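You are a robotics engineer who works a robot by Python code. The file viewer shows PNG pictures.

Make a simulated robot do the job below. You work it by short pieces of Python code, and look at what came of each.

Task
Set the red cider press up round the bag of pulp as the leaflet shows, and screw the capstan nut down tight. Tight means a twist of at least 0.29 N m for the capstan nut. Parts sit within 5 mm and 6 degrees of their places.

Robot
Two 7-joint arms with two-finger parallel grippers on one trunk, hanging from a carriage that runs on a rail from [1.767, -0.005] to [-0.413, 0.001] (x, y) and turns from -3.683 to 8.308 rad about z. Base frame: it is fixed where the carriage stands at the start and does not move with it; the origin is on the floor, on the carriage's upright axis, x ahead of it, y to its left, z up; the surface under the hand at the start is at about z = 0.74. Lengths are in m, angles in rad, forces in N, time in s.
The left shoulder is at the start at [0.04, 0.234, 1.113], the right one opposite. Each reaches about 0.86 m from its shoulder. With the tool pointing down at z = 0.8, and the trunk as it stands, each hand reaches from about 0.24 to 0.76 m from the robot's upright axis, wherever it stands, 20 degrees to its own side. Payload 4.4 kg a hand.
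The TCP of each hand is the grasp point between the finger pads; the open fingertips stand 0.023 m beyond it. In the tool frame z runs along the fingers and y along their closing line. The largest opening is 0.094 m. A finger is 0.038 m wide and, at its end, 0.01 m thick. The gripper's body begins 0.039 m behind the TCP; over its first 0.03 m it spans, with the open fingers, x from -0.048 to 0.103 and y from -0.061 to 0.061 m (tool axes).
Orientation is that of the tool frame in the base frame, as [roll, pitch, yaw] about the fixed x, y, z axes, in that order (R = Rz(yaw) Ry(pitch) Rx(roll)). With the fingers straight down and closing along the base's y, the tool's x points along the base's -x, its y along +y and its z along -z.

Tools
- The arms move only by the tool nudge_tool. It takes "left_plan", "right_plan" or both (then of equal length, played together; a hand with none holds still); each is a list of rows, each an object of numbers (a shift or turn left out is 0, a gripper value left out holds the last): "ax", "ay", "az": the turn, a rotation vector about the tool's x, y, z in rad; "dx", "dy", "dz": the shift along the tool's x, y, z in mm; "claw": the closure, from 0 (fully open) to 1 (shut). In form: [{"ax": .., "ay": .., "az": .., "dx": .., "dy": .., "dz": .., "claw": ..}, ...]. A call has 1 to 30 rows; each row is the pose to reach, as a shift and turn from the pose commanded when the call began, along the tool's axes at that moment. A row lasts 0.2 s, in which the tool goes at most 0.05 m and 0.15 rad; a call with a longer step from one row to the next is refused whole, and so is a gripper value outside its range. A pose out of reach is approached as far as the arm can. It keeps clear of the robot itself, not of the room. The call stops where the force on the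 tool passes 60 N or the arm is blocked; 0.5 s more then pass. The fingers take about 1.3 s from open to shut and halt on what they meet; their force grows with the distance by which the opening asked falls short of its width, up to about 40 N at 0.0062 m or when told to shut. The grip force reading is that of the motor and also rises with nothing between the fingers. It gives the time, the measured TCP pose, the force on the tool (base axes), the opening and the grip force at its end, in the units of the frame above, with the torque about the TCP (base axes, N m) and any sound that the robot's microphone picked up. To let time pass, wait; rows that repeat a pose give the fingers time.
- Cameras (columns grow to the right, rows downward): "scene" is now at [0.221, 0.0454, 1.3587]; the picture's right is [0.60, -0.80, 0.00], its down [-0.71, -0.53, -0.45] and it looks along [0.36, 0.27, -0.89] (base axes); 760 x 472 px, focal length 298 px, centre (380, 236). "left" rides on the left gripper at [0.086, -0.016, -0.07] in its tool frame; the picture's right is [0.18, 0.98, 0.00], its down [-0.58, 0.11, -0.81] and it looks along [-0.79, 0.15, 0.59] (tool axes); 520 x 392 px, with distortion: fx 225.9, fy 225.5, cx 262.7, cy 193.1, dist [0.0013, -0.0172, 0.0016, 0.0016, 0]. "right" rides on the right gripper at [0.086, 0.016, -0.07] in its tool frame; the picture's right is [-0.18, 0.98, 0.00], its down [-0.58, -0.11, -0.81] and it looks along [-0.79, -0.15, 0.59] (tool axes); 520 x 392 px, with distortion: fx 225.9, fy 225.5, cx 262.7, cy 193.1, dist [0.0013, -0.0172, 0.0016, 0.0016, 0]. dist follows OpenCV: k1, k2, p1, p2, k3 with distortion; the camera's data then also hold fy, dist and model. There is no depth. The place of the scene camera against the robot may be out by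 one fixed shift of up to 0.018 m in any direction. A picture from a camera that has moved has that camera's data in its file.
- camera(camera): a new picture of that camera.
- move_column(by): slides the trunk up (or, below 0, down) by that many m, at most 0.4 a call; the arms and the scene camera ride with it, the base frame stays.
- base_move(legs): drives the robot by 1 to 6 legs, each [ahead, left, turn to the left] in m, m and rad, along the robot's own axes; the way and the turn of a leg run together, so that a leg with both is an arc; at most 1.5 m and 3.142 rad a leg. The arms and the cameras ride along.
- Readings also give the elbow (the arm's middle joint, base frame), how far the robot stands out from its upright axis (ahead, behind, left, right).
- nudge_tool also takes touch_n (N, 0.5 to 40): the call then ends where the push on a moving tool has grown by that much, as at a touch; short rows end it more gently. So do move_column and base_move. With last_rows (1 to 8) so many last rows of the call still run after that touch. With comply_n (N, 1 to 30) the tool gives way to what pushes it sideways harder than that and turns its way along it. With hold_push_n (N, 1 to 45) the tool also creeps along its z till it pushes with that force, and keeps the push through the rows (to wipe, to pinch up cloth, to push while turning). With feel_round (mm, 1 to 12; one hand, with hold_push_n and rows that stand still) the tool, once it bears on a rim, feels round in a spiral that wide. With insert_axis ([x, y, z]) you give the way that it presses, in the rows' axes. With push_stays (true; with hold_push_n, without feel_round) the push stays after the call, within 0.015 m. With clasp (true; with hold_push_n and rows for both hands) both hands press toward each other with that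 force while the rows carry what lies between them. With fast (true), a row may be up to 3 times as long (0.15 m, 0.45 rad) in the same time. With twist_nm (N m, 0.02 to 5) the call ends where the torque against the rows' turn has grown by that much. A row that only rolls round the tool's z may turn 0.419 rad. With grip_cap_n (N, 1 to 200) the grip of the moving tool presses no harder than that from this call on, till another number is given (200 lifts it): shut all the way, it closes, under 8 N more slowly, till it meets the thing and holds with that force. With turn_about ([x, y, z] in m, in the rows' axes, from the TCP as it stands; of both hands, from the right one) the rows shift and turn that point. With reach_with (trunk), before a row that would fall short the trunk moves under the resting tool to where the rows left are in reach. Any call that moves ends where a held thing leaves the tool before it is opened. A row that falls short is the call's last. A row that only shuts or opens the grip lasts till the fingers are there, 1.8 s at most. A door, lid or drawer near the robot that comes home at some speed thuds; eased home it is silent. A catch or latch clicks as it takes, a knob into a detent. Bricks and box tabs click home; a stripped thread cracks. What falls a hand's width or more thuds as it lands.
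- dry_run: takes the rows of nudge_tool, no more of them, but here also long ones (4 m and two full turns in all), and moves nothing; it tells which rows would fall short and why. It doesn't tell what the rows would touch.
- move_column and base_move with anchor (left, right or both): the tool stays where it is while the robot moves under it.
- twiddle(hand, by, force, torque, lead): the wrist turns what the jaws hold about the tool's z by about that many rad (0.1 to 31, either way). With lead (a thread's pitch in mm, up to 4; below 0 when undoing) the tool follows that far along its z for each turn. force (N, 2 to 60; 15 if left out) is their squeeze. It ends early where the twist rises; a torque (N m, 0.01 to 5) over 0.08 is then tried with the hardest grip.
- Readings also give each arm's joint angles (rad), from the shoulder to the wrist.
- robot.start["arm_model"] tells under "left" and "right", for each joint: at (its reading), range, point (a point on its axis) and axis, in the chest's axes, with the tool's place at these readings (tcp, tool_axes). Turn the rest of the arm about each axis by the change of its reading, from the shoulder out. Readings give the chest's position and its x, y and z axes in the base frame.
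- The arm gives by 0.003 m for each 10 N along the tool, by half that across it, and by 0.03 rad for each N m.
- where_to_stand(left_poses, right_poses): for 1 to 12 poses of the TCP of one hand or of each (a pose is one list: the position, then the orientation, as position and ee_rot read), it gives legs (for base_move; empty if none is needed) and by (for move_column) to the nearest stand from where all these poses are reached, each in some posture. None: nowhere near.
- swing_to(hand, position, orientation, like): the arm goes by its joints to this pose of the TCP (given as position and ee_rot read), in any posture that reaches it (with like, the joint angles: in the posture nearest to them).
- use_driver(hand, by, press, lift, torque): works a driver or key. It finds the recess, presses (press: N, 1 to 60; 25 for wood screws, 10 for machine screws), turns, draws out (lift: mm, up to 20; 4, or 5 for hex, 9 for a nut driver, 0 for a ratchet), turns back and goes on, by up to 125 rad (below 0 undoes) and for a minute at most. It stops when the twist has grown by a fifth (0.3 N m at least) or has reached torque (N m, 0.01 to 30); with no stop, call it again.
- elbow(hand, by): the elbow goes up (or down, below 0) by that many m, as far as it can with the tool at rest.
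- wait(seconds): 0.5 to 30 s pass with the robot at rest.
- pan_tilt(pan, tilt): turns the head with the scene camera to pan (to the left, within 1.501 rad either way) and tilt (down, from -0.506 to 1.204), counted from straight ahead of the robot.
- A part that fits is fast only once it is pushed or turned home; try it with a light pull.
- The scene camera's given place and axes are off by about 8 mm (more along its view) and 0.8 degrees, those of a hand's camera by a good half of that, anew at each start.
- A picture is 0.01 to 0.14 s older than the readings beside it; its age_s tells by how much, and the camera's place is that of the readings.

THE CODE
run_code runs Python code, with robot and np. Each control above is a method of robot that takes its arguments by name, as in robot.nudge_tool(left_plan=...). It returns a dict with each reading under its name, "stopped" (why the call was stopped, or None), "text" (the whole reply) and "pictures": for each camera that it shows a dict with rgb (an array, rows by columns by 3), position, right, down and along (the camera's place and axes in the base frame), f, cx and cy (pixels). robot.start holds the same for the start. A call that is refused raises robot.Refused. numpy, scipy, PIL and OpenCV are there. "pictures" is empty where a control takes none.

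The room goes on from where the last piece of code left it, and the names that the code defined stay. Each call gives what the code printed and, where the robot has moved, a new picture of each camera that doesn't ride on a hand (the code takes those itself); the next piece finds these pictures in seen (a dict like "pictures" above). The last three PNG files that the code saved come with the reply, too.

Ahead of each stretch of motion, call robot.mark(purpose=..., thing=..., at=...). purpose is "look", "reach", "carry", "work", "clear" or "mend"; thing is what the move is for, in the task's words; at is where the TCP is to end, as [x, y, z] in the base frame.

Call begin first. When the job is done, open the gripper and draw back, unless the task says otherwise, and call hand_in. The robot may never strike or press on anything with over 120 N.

Request:
begin()

```text
The code runs in /workdir/runs/start0.
time: 0.0
left_position: [0.3911, 0.473, 1.0835]
left_ee_rot: [3.141, -0.001, 3.141]
left_ft_force: [-0.2, 0.2, 0.4]
left_ft_torque: [0.01, 0.02, 0.0]
left_finger_gap: 0.094
left_grasp_force: 0.2
left_joint angles: [1.185, 1.403, -0.742, 1.953, 1.686, -2.011, 0.55]
left_elbow: [0.1277, 0.5998, 1.1022]
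right_position: [0.4433, 0.0713, 1.1079]
right_ee_rot: [-3.141, 0.0, 3.139]
right_ft_force: [-0.9, -0.3, -0.3]
right_ft_torque: [0.0, -0.01, -0.01]
right_finger_gap: 0.0938
right_grasp_force: 0.1
right_joint angles: [1.581, 0.045, -1.131, 1.618, 1.606, -2.011, 1.583]
right_elbow: [0.4106, -0.2219, 1.1302]
trunk travel left (down, up): [-0.25, 0.52]
robot x, y, heading: [-0.0016, -0.0021, -0.001]
stands out: [0.498, 0.094, 0.673, 0.305]
chest position: [-0.0003, 0.0014, 1.1136]
chest axes: [[1.0, 0.0, 0.0], [0.0, 1.0, 0.0], [0.0, 0.0, 1.0]]
head pan, tilt: [0.641, 1.1]
at 0 s; pictures: scene
```

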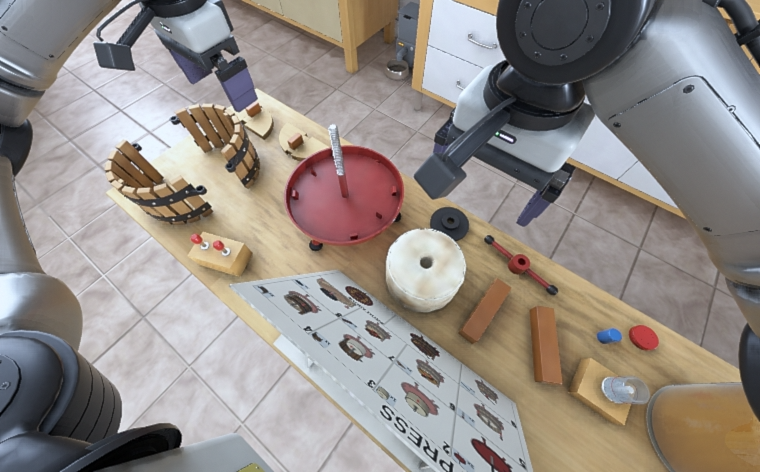

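```python
from PIL import Image
import cv2, os
print(robot.start.keys())
print({k:(v if k!='rgb' else v.shape) for k,v in robot.start['pictures']['scene'].items()})
P={}
for c in ['scene','left','right']:
    r=robot.camera(camera=c)
    p=r['pictures'][c]; P[c]=p
    print(c,{k:(v if k!='rgb' else v.shape) for k,v in p.items()})
    Image.fromarray(p['rgb']).resize((p['rgb'].shape[1]*2,p['rgb'].shape[0]*2),Image.LANCZOS).save(f'{c}0.png')
print(robot.start['arm_model'])
print(os.listdir('.'))
```

```text
dict_keys(['stopped', 'text', 'time', 'left_position', 'left_ee_rot', 'left_ft_force', 'left_ft_torque', 'left_finger_gap', 'left_grasp_force', 'left_joint angles', 'left_elbow', 'right_position', 'right_ee_rot', 'right_ft_force', 'right_ft_torque', 'right_finger_gap', 'right_grasp_force', 'right_joint angles', 'right_elbow', 'trunk travel left (down, up)', 'robot x, y, heading', 'stands out', 'chest position', 'chest axes', 'head pan, tilt', 'pictures', 'arm_model'])
{'position': array([0.221 , 0.0454, 1.3587]), 'right': array([ 0.5976, -0.8018,  0.    ]), 'down': array([-0.7147, -0.5327, -0.4533]), 'along': array([ 0.3635,  0.2709, -0.8913]), 'f': 297.5, 'cx': 380.0, 'cy': 236.0, 'age_s': 0.108, 'rgb': (472, 760, 3)}
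scene {'position': array([0.221 , 0.0454, 1.3587]), 'right': array([ 0.5976, -0.8018,  0.    ]), 'down': array([-0.7147, -0.5327, -0.4533]), 'along': array([ 0.3635,  0.2709, -0.8913]), 'f': 297.5, 'cx': 380.0, 'cy': 236.0, 'age_s': 0.108, 'rgb': (472, 760, 3)}
left {'position': array([0.3052, 0.457 , 1.1504]), 'right': array([-1.843e-01,  9.828e-01,  3.000e-04]), 'down': array([0.5824, 0.109 , 0.8056]), 'along': array([ 0.7918,  0.1487, -0.5924]), 'f': 225.9, 'cx': 262.7, 'cy': 193.1, 'fy': 225.5, 'dist': array([ 0.0013, -0.0172,  0.0016,  0.0016,  0.    ]), 'model': 'radial', 'age_s': 0.133, 'rgb': (392, 520, 3)}
right {'position': array([0.3587, 0.0878, 1.1778]), 'right': array([1.837e-01, 9.829e-01, 1.000e-04]), 'down': array([ 0.5819, -0.1089,  0.8059]), 'along': array([ 0.7922, -0.1479, -0.592 ]), 'f': 225.9, 'cx': 262.7, 'cy': 193.1, 'fy': 225.5, 'dist': array([ 0.0013, -0.0172,  0.0016,  0.0016,  0.    ]), 'model': 'radial', 'age_s': 0.112, 'rgb': (392, 520, 3)}
{'left': {'at': [1.18578, 1.40324, -0.74211, 1.95337, 1.68581, -2.0101, 0.54995], 'range': [[-1.15192, 2.96706], [-0.40143, 2.56563], [-2.56563, 2.56563], [0.03491, 2.51327], [-2.86234, 2.86234], [-2.00713, 2.00713], [-3.00197, 3.00197]], 'point': [[0.04, 0.1614, 0.0], [0.04, 0.2344, 0.0], [0.0574, 0.3451, -0.007], [0.1258, 0.6001, -0.0099], [0.2212, 0.5781, 0.0376], [0.3921, 0.4735, 0.1317], [0.392, 0.4735, 0.0767]], 'axis': [[0.0, -1.0, 0.0], [0.3755, 0.0, 0.9268], [-0.1546, -0.986, 0.0626], [0.4197, -0.1229, -0.8993], [-0.772, 0.4727, -0.4249], [-0.5223, -0.8528, 0.0003], [0.0005, 0.0, 1.0]], 'slides': [False, False, False, False, False, False, False], 'tcp': [0.392, 0.4735, -0.0303], 'tool_axes': [[-1.0, -0.0005, 0.0005], [-0.0005, 1.0, 0.0], [-0.0005, 0.0, -1.0]]}, 'right': {'at': [1.58197, 0.04608,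 -1.1308, 1.61862, 1.60535, -2.00992, 1.58249], 'range': [[-1.15192, 2.96706], [-0.40143, 2.56563], [-2.56563, 2.56563], [0.03491, 2.51327], [-2.86234, 2.86234], [-2.00713, 2.00713], [-3.00197, 3.00197]], 'point': [[0.04, -0.1614, 0.0], [0.04, -0.2343, 0.0], [0.1522, -0.2395, 0.0013], [0.4152, -0.2233, 0.0175], [0.4454, -0.1291, 0.0628], [0.4429, 0.0712, 0.157], [0.443, 0.0712, 0.102]], 'axis': [[0.0, -1.0, 0.0], [0.0112, 0.0, -0.9999], [0.9989, -0.046, 0.0112], [-0.0297, -0.4254, 0.9045], [-0.0109, 0.905, 0.4253], [0.9999, 0.0119, 0.0003], [0.0003, 0.0001, -1.0]], 'slides': [False, False, False, False, False, False, False], 'tcp': [0.443, 0.0712, -0.005], 'tool_axes': [[-1.0, -0.0002, -0.0003], [-0.0002, 1.0, 0.0001], [0.0003, 0.0001, -1.0]]}}
['now.json', '.link', 'left0.png', '.new', '.mark', '.shown', 'right0.png', 'scene0.png', 'printed.txt', 'pics']
at 0 s; pictures: scene0.png, left0.png, right0.png
```

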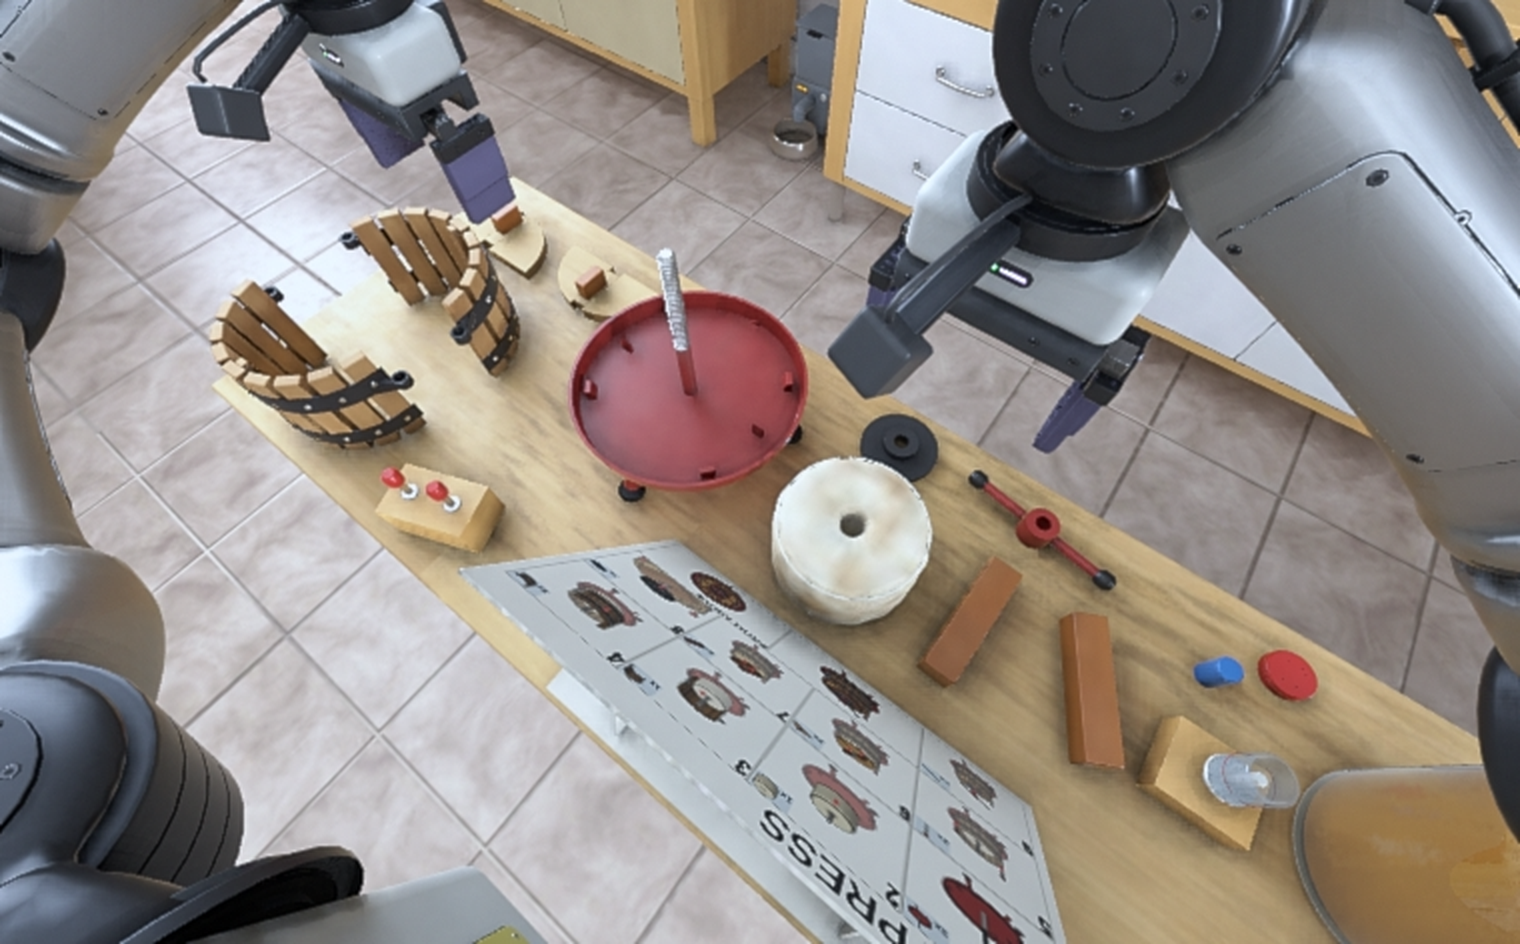

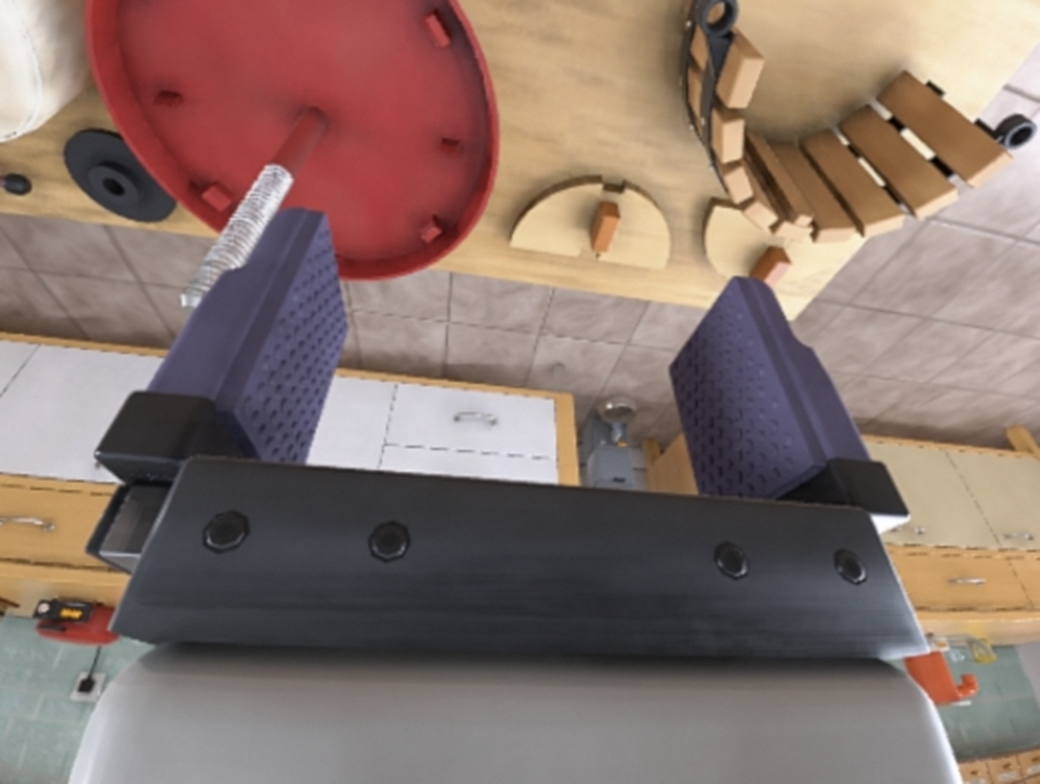

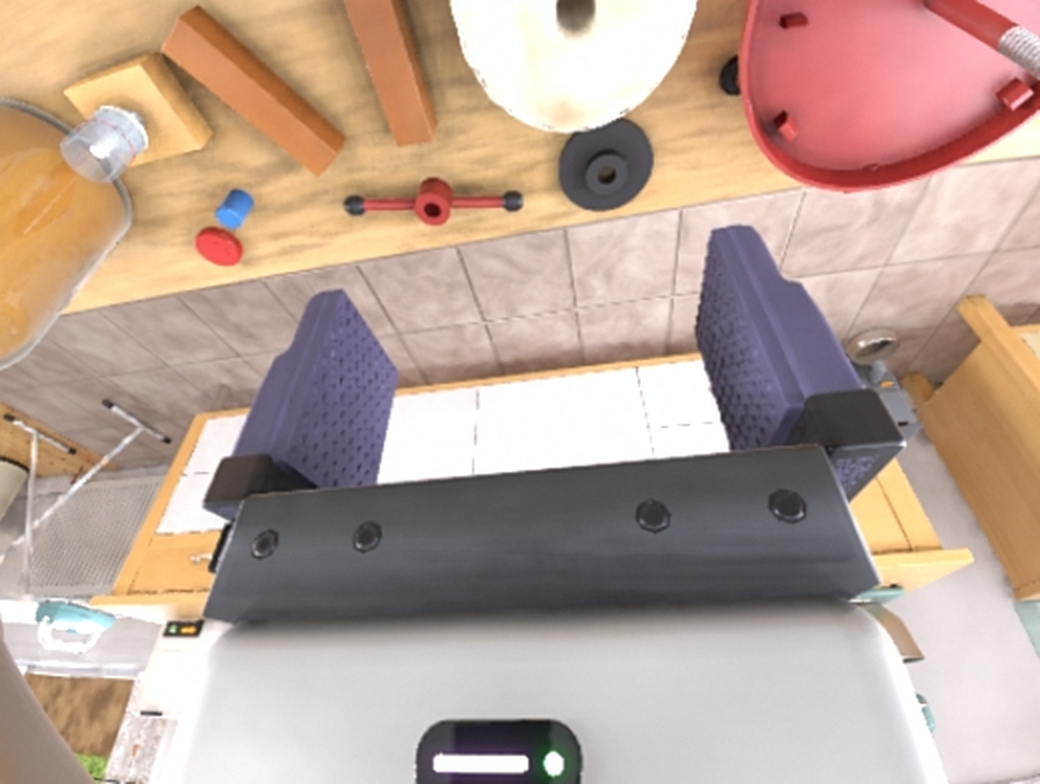

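```python
from scipy.spatial.transform import Rotation as Rot
def ray(p,u,v):
    if 'dist' in p:
        K=np.array([[p['f'],0,p['cx']],[0,p['fy'],p['cy']],[0,0,1]])
        x,y=cv2.undistortPoints(np.array([[[u,v]]],float),K,np.array(p['dist'],float))[0,0]
    else:
        x,y=(u-p['cx'])/p['f'],(v-p['cy'])/p['f']
    d=p['along']+x*p['right']+y*p['down']
    return d/np.linalg.norm(d)
def onz(p,u,v,z):
    d=ray(p,u,v); t=(z-p['position'][2])/d[2]
    return p['position']+t*d
def proj(p,X):
    X=np.atleast_2d(np.array(X,float))-p['position']
    x=X@p['right']/(X@p['along']); y=X@p['down']/(X@p['along'])
    if 'dist' in p:
        k1,k2,p1,p2,k3=p['dist']; r2=x*x+y*y; s=1+k1*r2+k2*r2*r2
        x,y=x*s+2*p1*x*y+p2*(r2+2*x*x), y*s+p1*(r2+2*y*y)+2*p2*x*y
        return np.c_[p['cx']+p['f']*x,p['cy']+p['fy']*y]
    return np.c_[p['cx']+p['f']*x,p['cy']+p['f']*y]
def tri(obs):
    A=np.zeros((3,3));b=np.zeros(3)
    for p,u,v in obs:
        d=ray(p,u,v);M=np.eye(3)-np.outer(d,d);A+=M;b+=M@p['position']
    X=np.linalg.solve(A,b)
    return X,[np.round(proj(p,X)[0]-[u,v],1) for p,u,v in obs]
np.set_printoptions(precision=4,suppress=True,linewidth=160)
S0=P['scene'];L0=P['left'];R0=P['right']
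for n,(u,v) in dict(corner1=(107,192),corner2=(257,89),edge=(740,368),leafbot=(338,270),leafbot2=(515,402),washer=(449,223),nut=(519,264)).items():
    print(n,onz(S0,u,v,0.74))
robot.mark(purpose="look",thing="leaflet",at=[0.4433,0.0713,1.1079])
r=robot.pan_tilt(pan=-0.15,tilt=1.204)
print(r['text'])
S1=robot.camera(camera='scene')['pictures']['scene']
Image.fromarray(S1['rgb']).resize((1520,944),Image.LANCZOS).save('s1.png')
```

```text
corner1 [0.1616 0.8602 0.74  ]
corner2 [0.6564 0.848  0.74  ]
edge [ 0.6568 -0.4845  0.74  ]
leafbot [0.3505 0.2574 0.74  ]
leafbot2 [ 0.3485 -0.1656  0.74  ]
washer [0.5996 0.1222 0.74  ]
nut [ 0.6022 -0.0565  0.74  ]
time: 1.5
left_position: [0.3911, 0.473, 1.0835]
left_ee_rot: [3.141, -0.001, 3.141]
left_ft_force: [-1.0, -0.5, -0.5]
left_ft_torque: [0.02, 0.0, 0.01]
left_finger_gap: 0.094
left_grasp_force: 0.0
left_joint angles: [1.185, 1.403, -0.742, 1.953, 1.686, -2.011, 0.55]
left_elbow: [0.1277, 0.5998, 1.1022]
right_position: [0.4433, 0.0713, 1.1079]
right_ee_rot: [-3.141, 0.0, 3.139]
right_ft_force: [0.2, 0.0, 0.3]
right_ft_torque: [0.05, 0.0, 0.01]
right_finger_gap: 0.0938
right_grasp_force: 0.0
right_joint angles: [1.581, 0.045, -1.131, 1.618, 1.606, -2.011, 1.583]
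right_elbow: [0.4106, -0.2219, 1.1302]
trunk travel left (down, up): [-0.25, 0.52]
robot x, y, heading: [-0.0016, -0.0021, -0.001]
stands out: [0.498, 0.094, 0.673, 0.305]
chest position: [-0.0003, 0.0014, 1.1136]
chest axes: [[1.0, 0.0, 0.0], [0.0, 1.0, 0.0], [0.0, 0.0, 1.0]]
head pan, tilt: [-0.148, 1.201]
at 2 s; pictures: scene, s1.png
```

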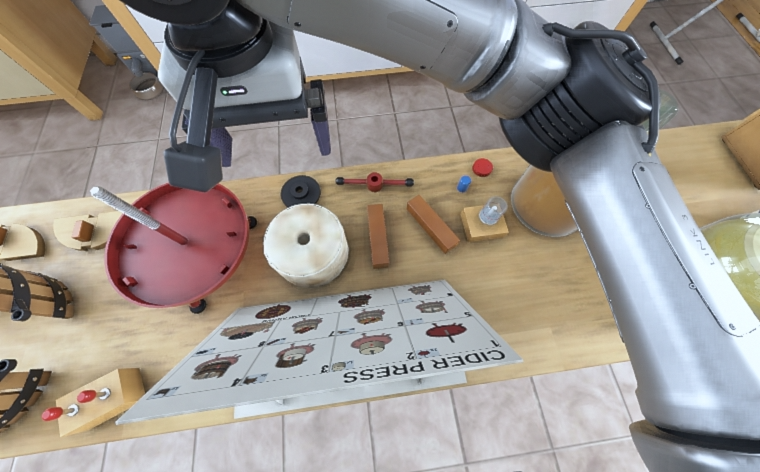

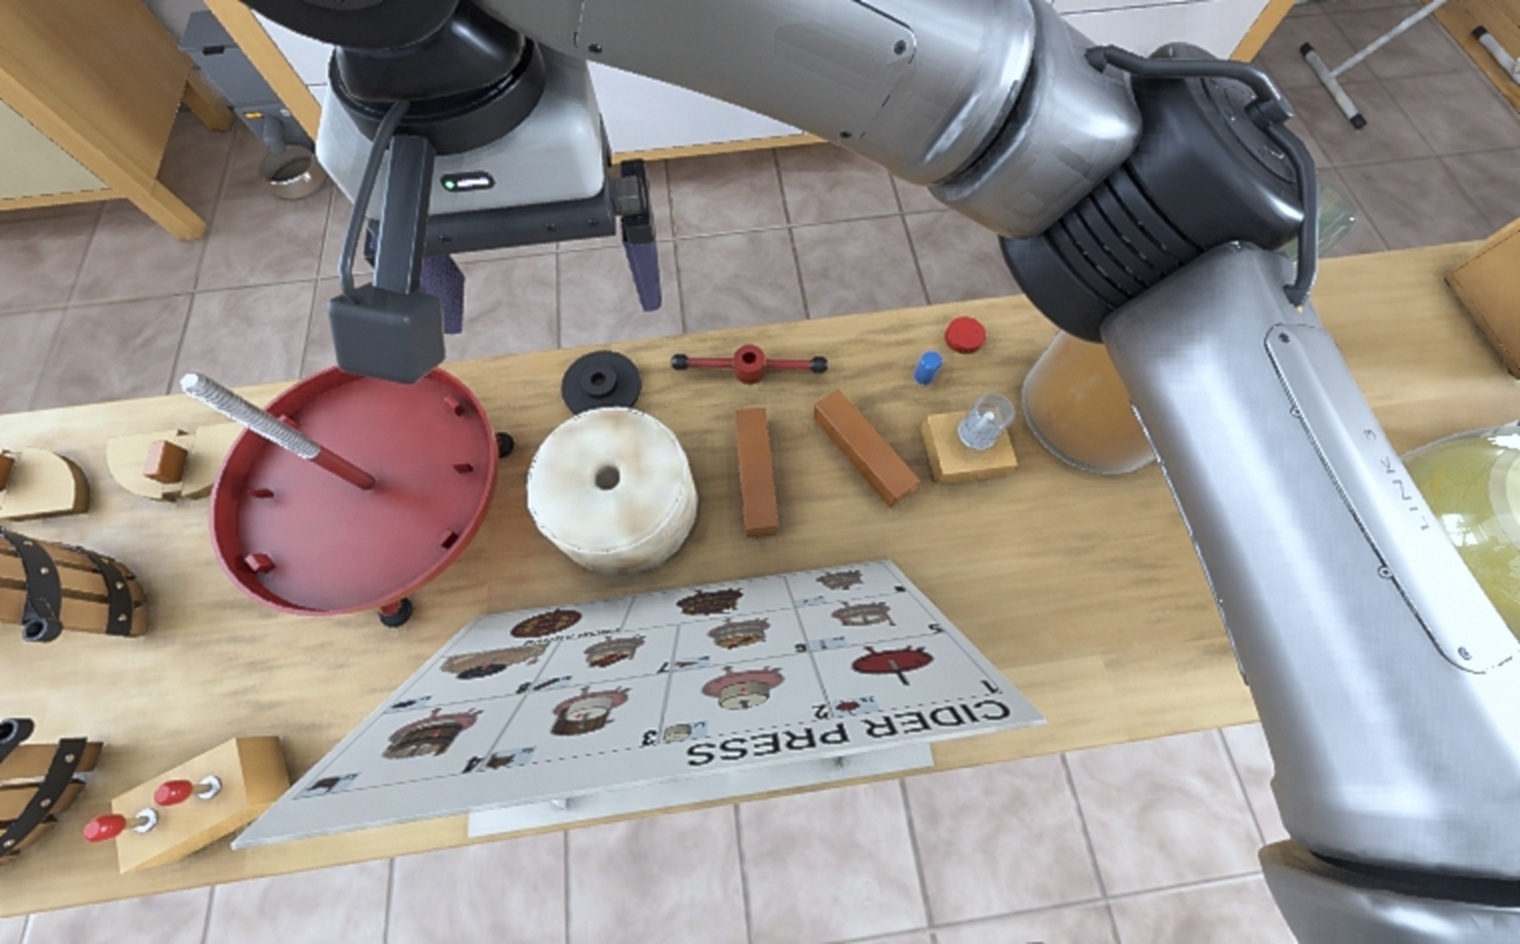

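```python
print({k:(v if k!='rgb' else v.shape) for k,v in S1.items()})
src=np.float32([[1045/2,720/2],[234/2,846/2],[476/2,617/2],[889/2,559/2]])
W,H=1400,1000
M=cv2.getPerspectiveTransform(src,np.float32([[0,0],[W,0],[W,H],[0,H]]))
acc=[]
for i in range(6):
    acc.append(robot.camera(camera='scene')['pictures']['scene']['rgb'].astype(float))
im=np.mean(acc,0).astype(np.uint8)
Image.fromarray(cv2.warpPerspective(im,M,(W,H),flags=cv2.INTER_CUBIC)).save('leaf.png')
print(tri([(S0,461/2,571/2),(S1,234/2,846/2)]))
print(tri([(S0,676/2,541/2),(S1,476/2,617/2)]))
print(tri([(S0,1030/2,803/2),(S1,889/2,559/2)]))
print(tri([(S0,666/2,254/2),(S1,190/2,380/2),(L0,190/2,298/2)]))
```

```text
{'position': array([ 0.2255, -0.0097,  1.3515]), 'right': array([-0.1472, -0.9891,  0.    ]), 'down': array([-0.9222,  0.1373, -0.3615]), 'along': array([ 0.3576, -0.0532, -0.9324]), 'f': 297.5, 'cx': 380.0, 'cy': 236.0, 'age_s': 0.109, 'rgb': (472, 760, 3)}
(array([0.2002, 0.2516, 1.0178]), [array([-0.7,  0.8]), array([ 0. , -1.3])])
(array([0.3384, 0.2396, 0.7894]), [array([-0.3,  0.4]), array([-0.1, -0.5])])
(array([ 0.3412, -0.1563,  0.7668]), [array([-0.5,  1.4]), array([-0.4, -1.2])])
(array([0.4764, 0.3342, 1.0027]), [array([-1. ,  2.4]), array([2.2, 2.4]), array([1.2, 8.6])])
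at 2 s; pictures: leaf.png
```

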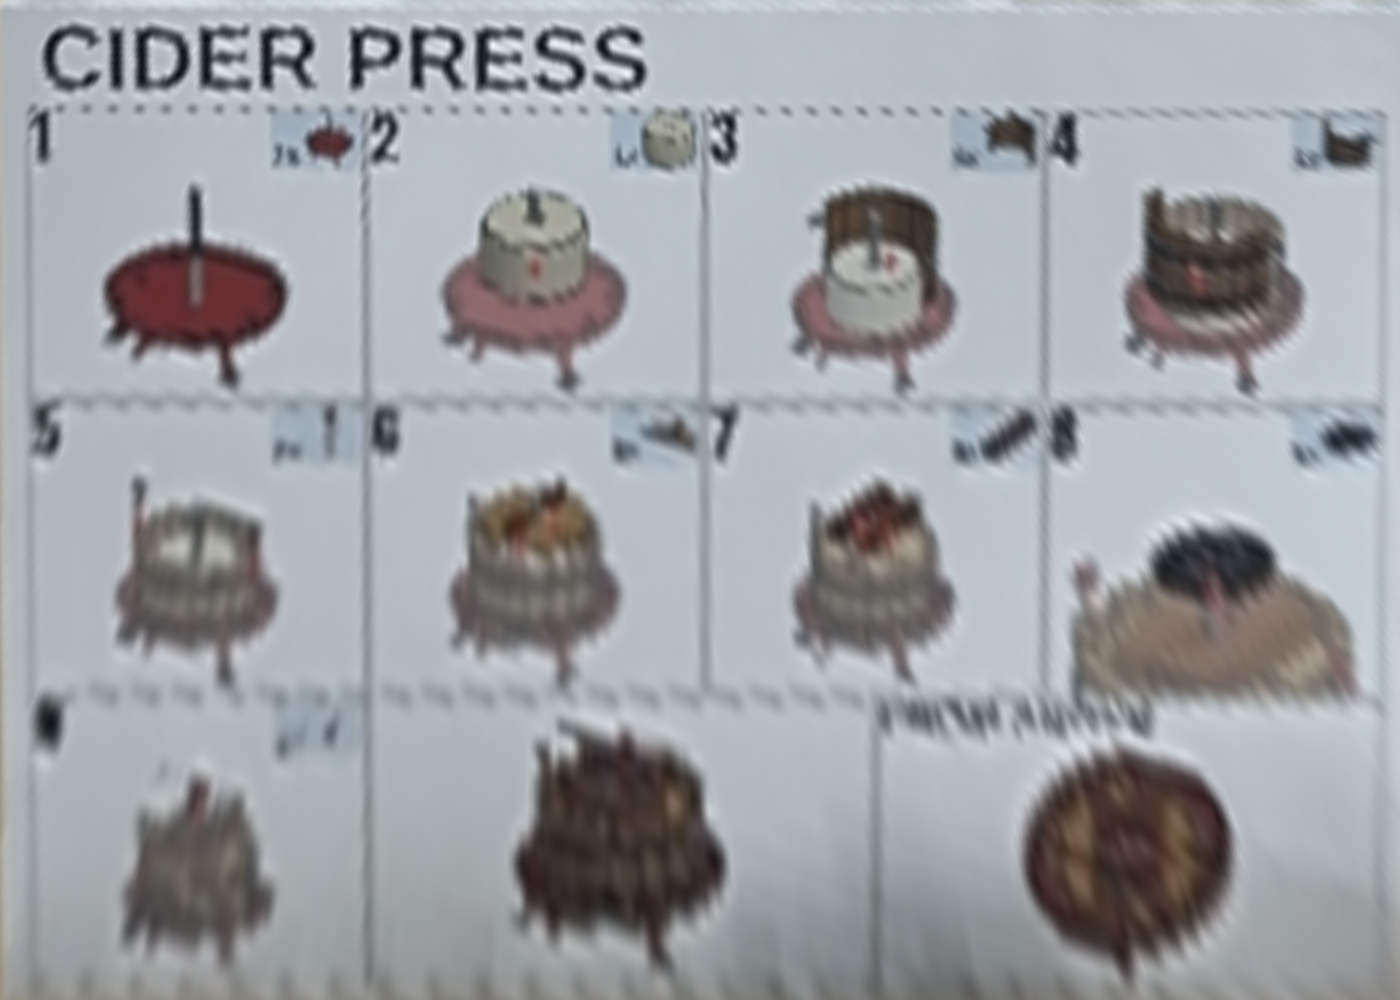

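```python
def crop(p,u0,v0,u1,v1,s,name,pts=None,grid=True,gamma=1.0):
    im=p['rgb'][v0:v1,u0:u1]
    if gamma!=1.0: im=(255*(im/255.)**gamma).astype(np.uint8)
    im=cv2.resize(im,None,fx=s,fy=s,interpolation=cv2.INTER_CUBIC).copy()
    if grid:
        st=10 if (u1-u0)<=130 else (20 if (u1-u0)<=300 else 50)
        for u in range((u0//st+1)*st,u1,st):
            x=int((u-u0+0.5)*s); cv2.line(im,(x,0),(x,8),(255,255,0),1); cv2.putText(im,str(u),(x-12,20),0,0.4,(0,0,255),1)
        for v in range((v0//st+1)*st,v1,st):
            y=int((v-v0+0.5)*s); cv2.line(im,(0,y),(8,y),(255,255,0),1); cv2.putText(im,str(v),(10,y+4),0,0.4,(0,0,255),1)
    if pts is not None:
        for q in pts:
            cv2.circle(im,(int(round((q[0]-u0+0.5)*s)),int(round((q[1]-v0+0.5)*s))),1,(0,255,0),-1)
    if name: Image.fromarray(im).save(name)
    return im
crop(S0,90,80,330,290,6,'a.png')
crop(S0,270,110,490,320,6,'b.png')
crop(S1,80,160,360,330,5,'c.png')
```

```text
at 2 s; pictures: a.png, b.png, c.png
```

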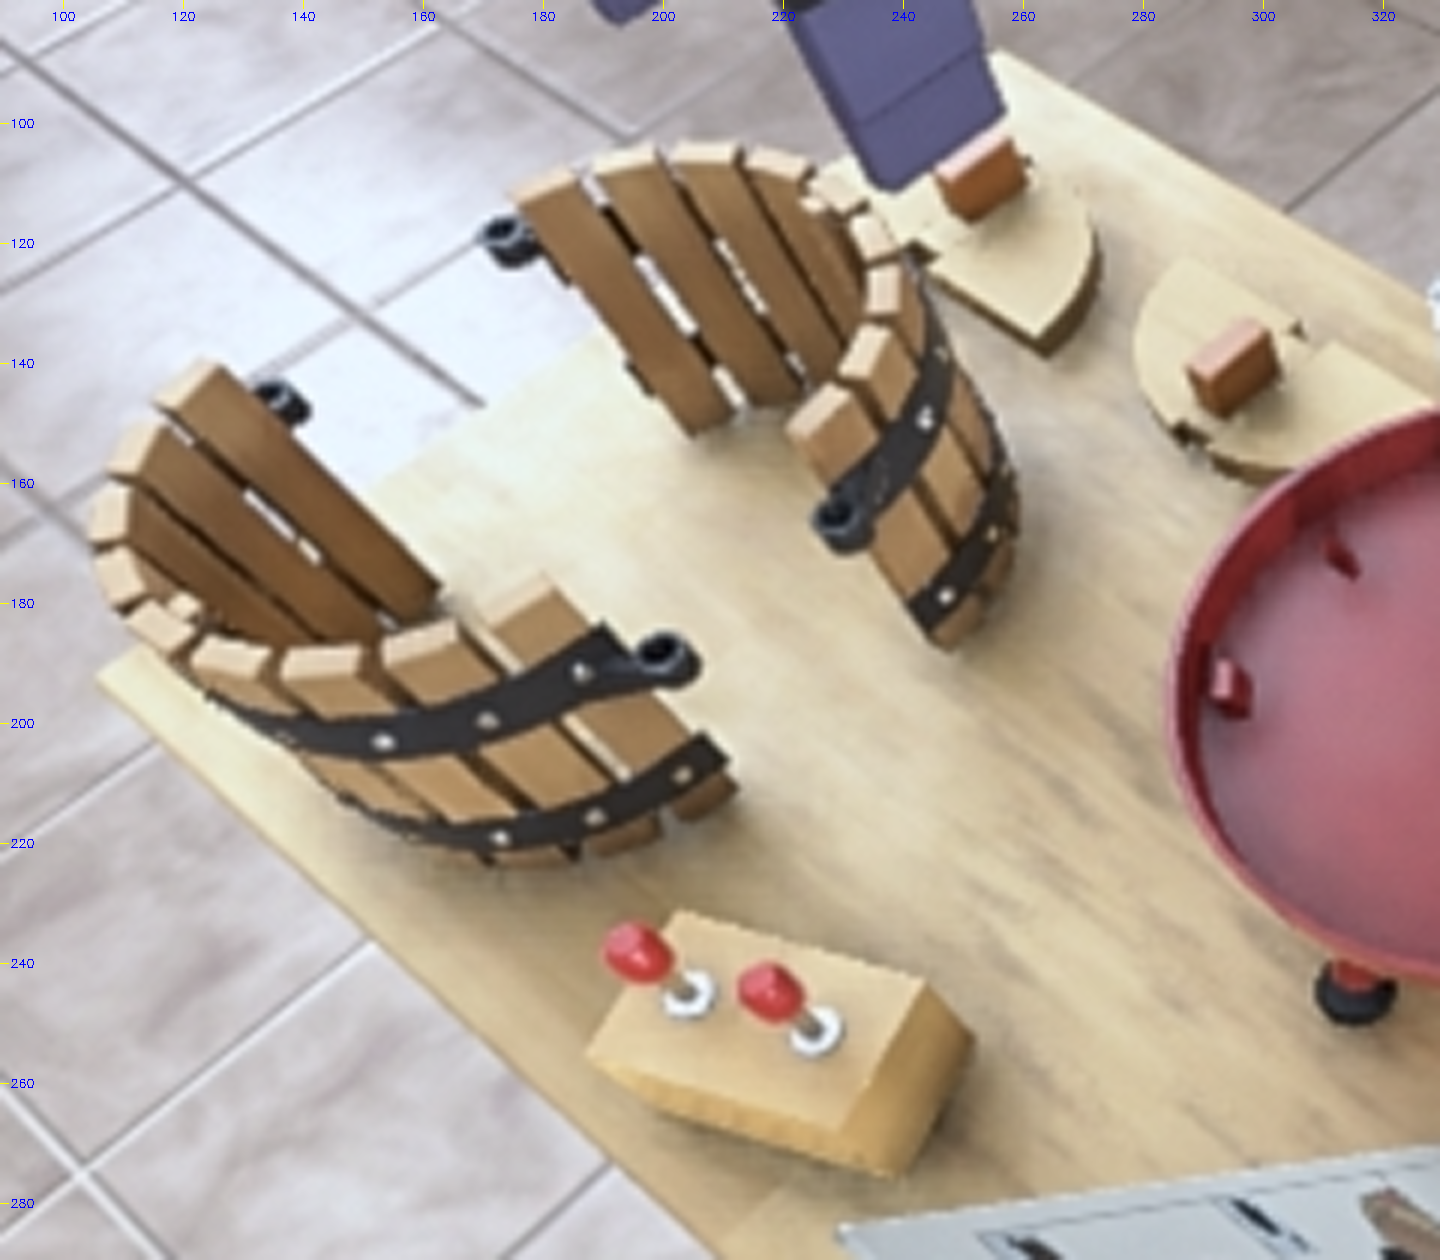

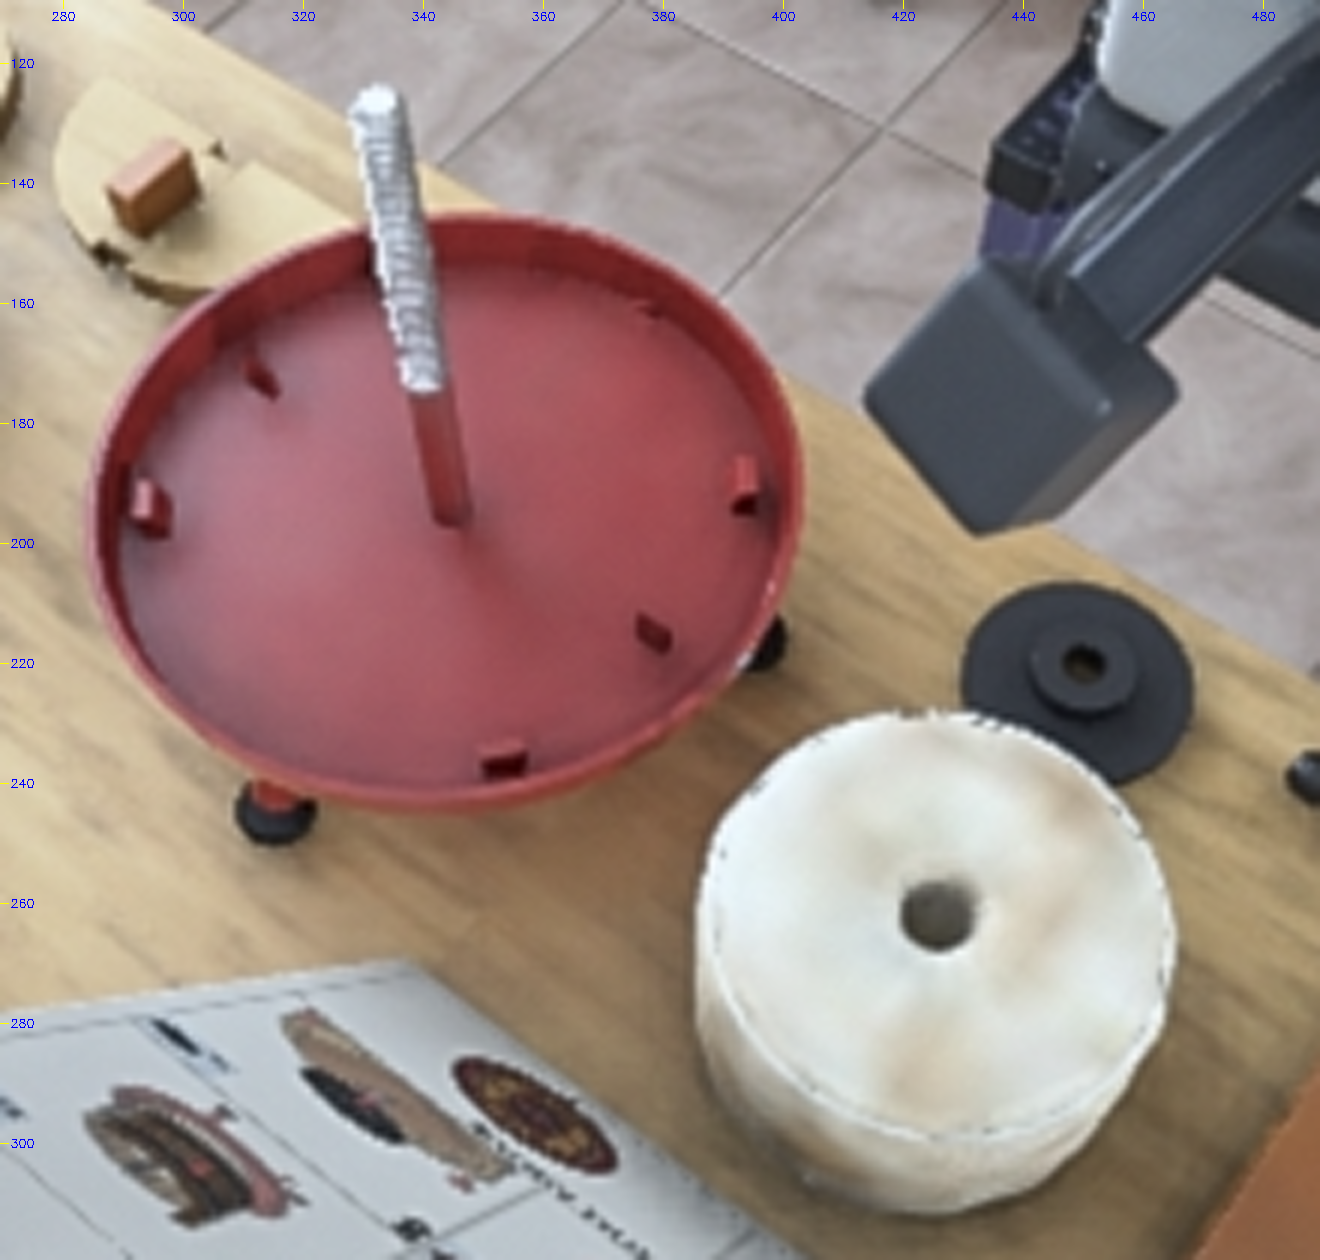

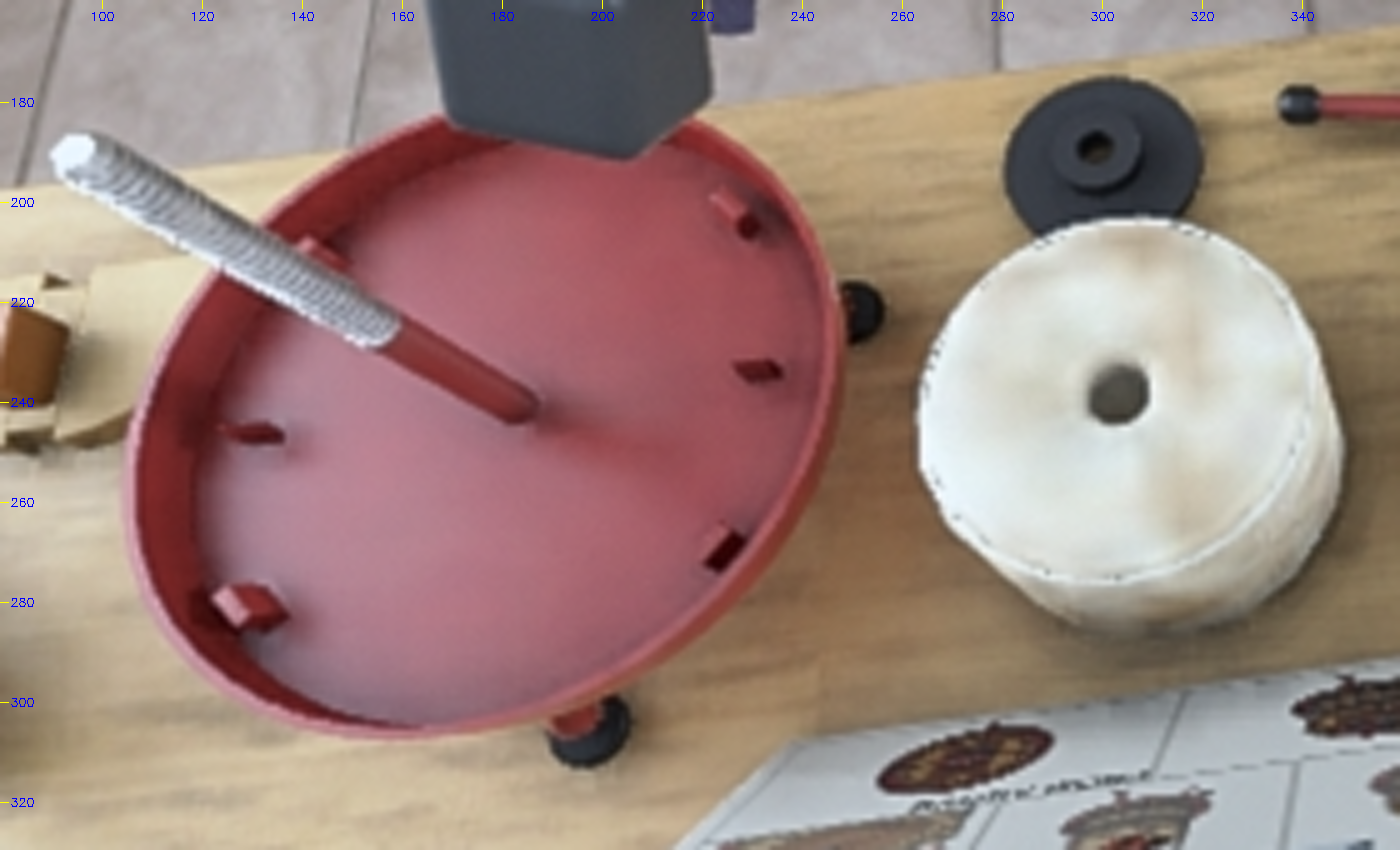

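```python
crop(L0,20,0,280,160,5,'a.png',gamma=0.8)
crop(L0,240,0,520,170,5,'b.png')
crop(R0,150,0,520,150,4,'c.png',gamma=1.3)
```

```text
at 2 s; pictures: a.png, b.png, c.png
```

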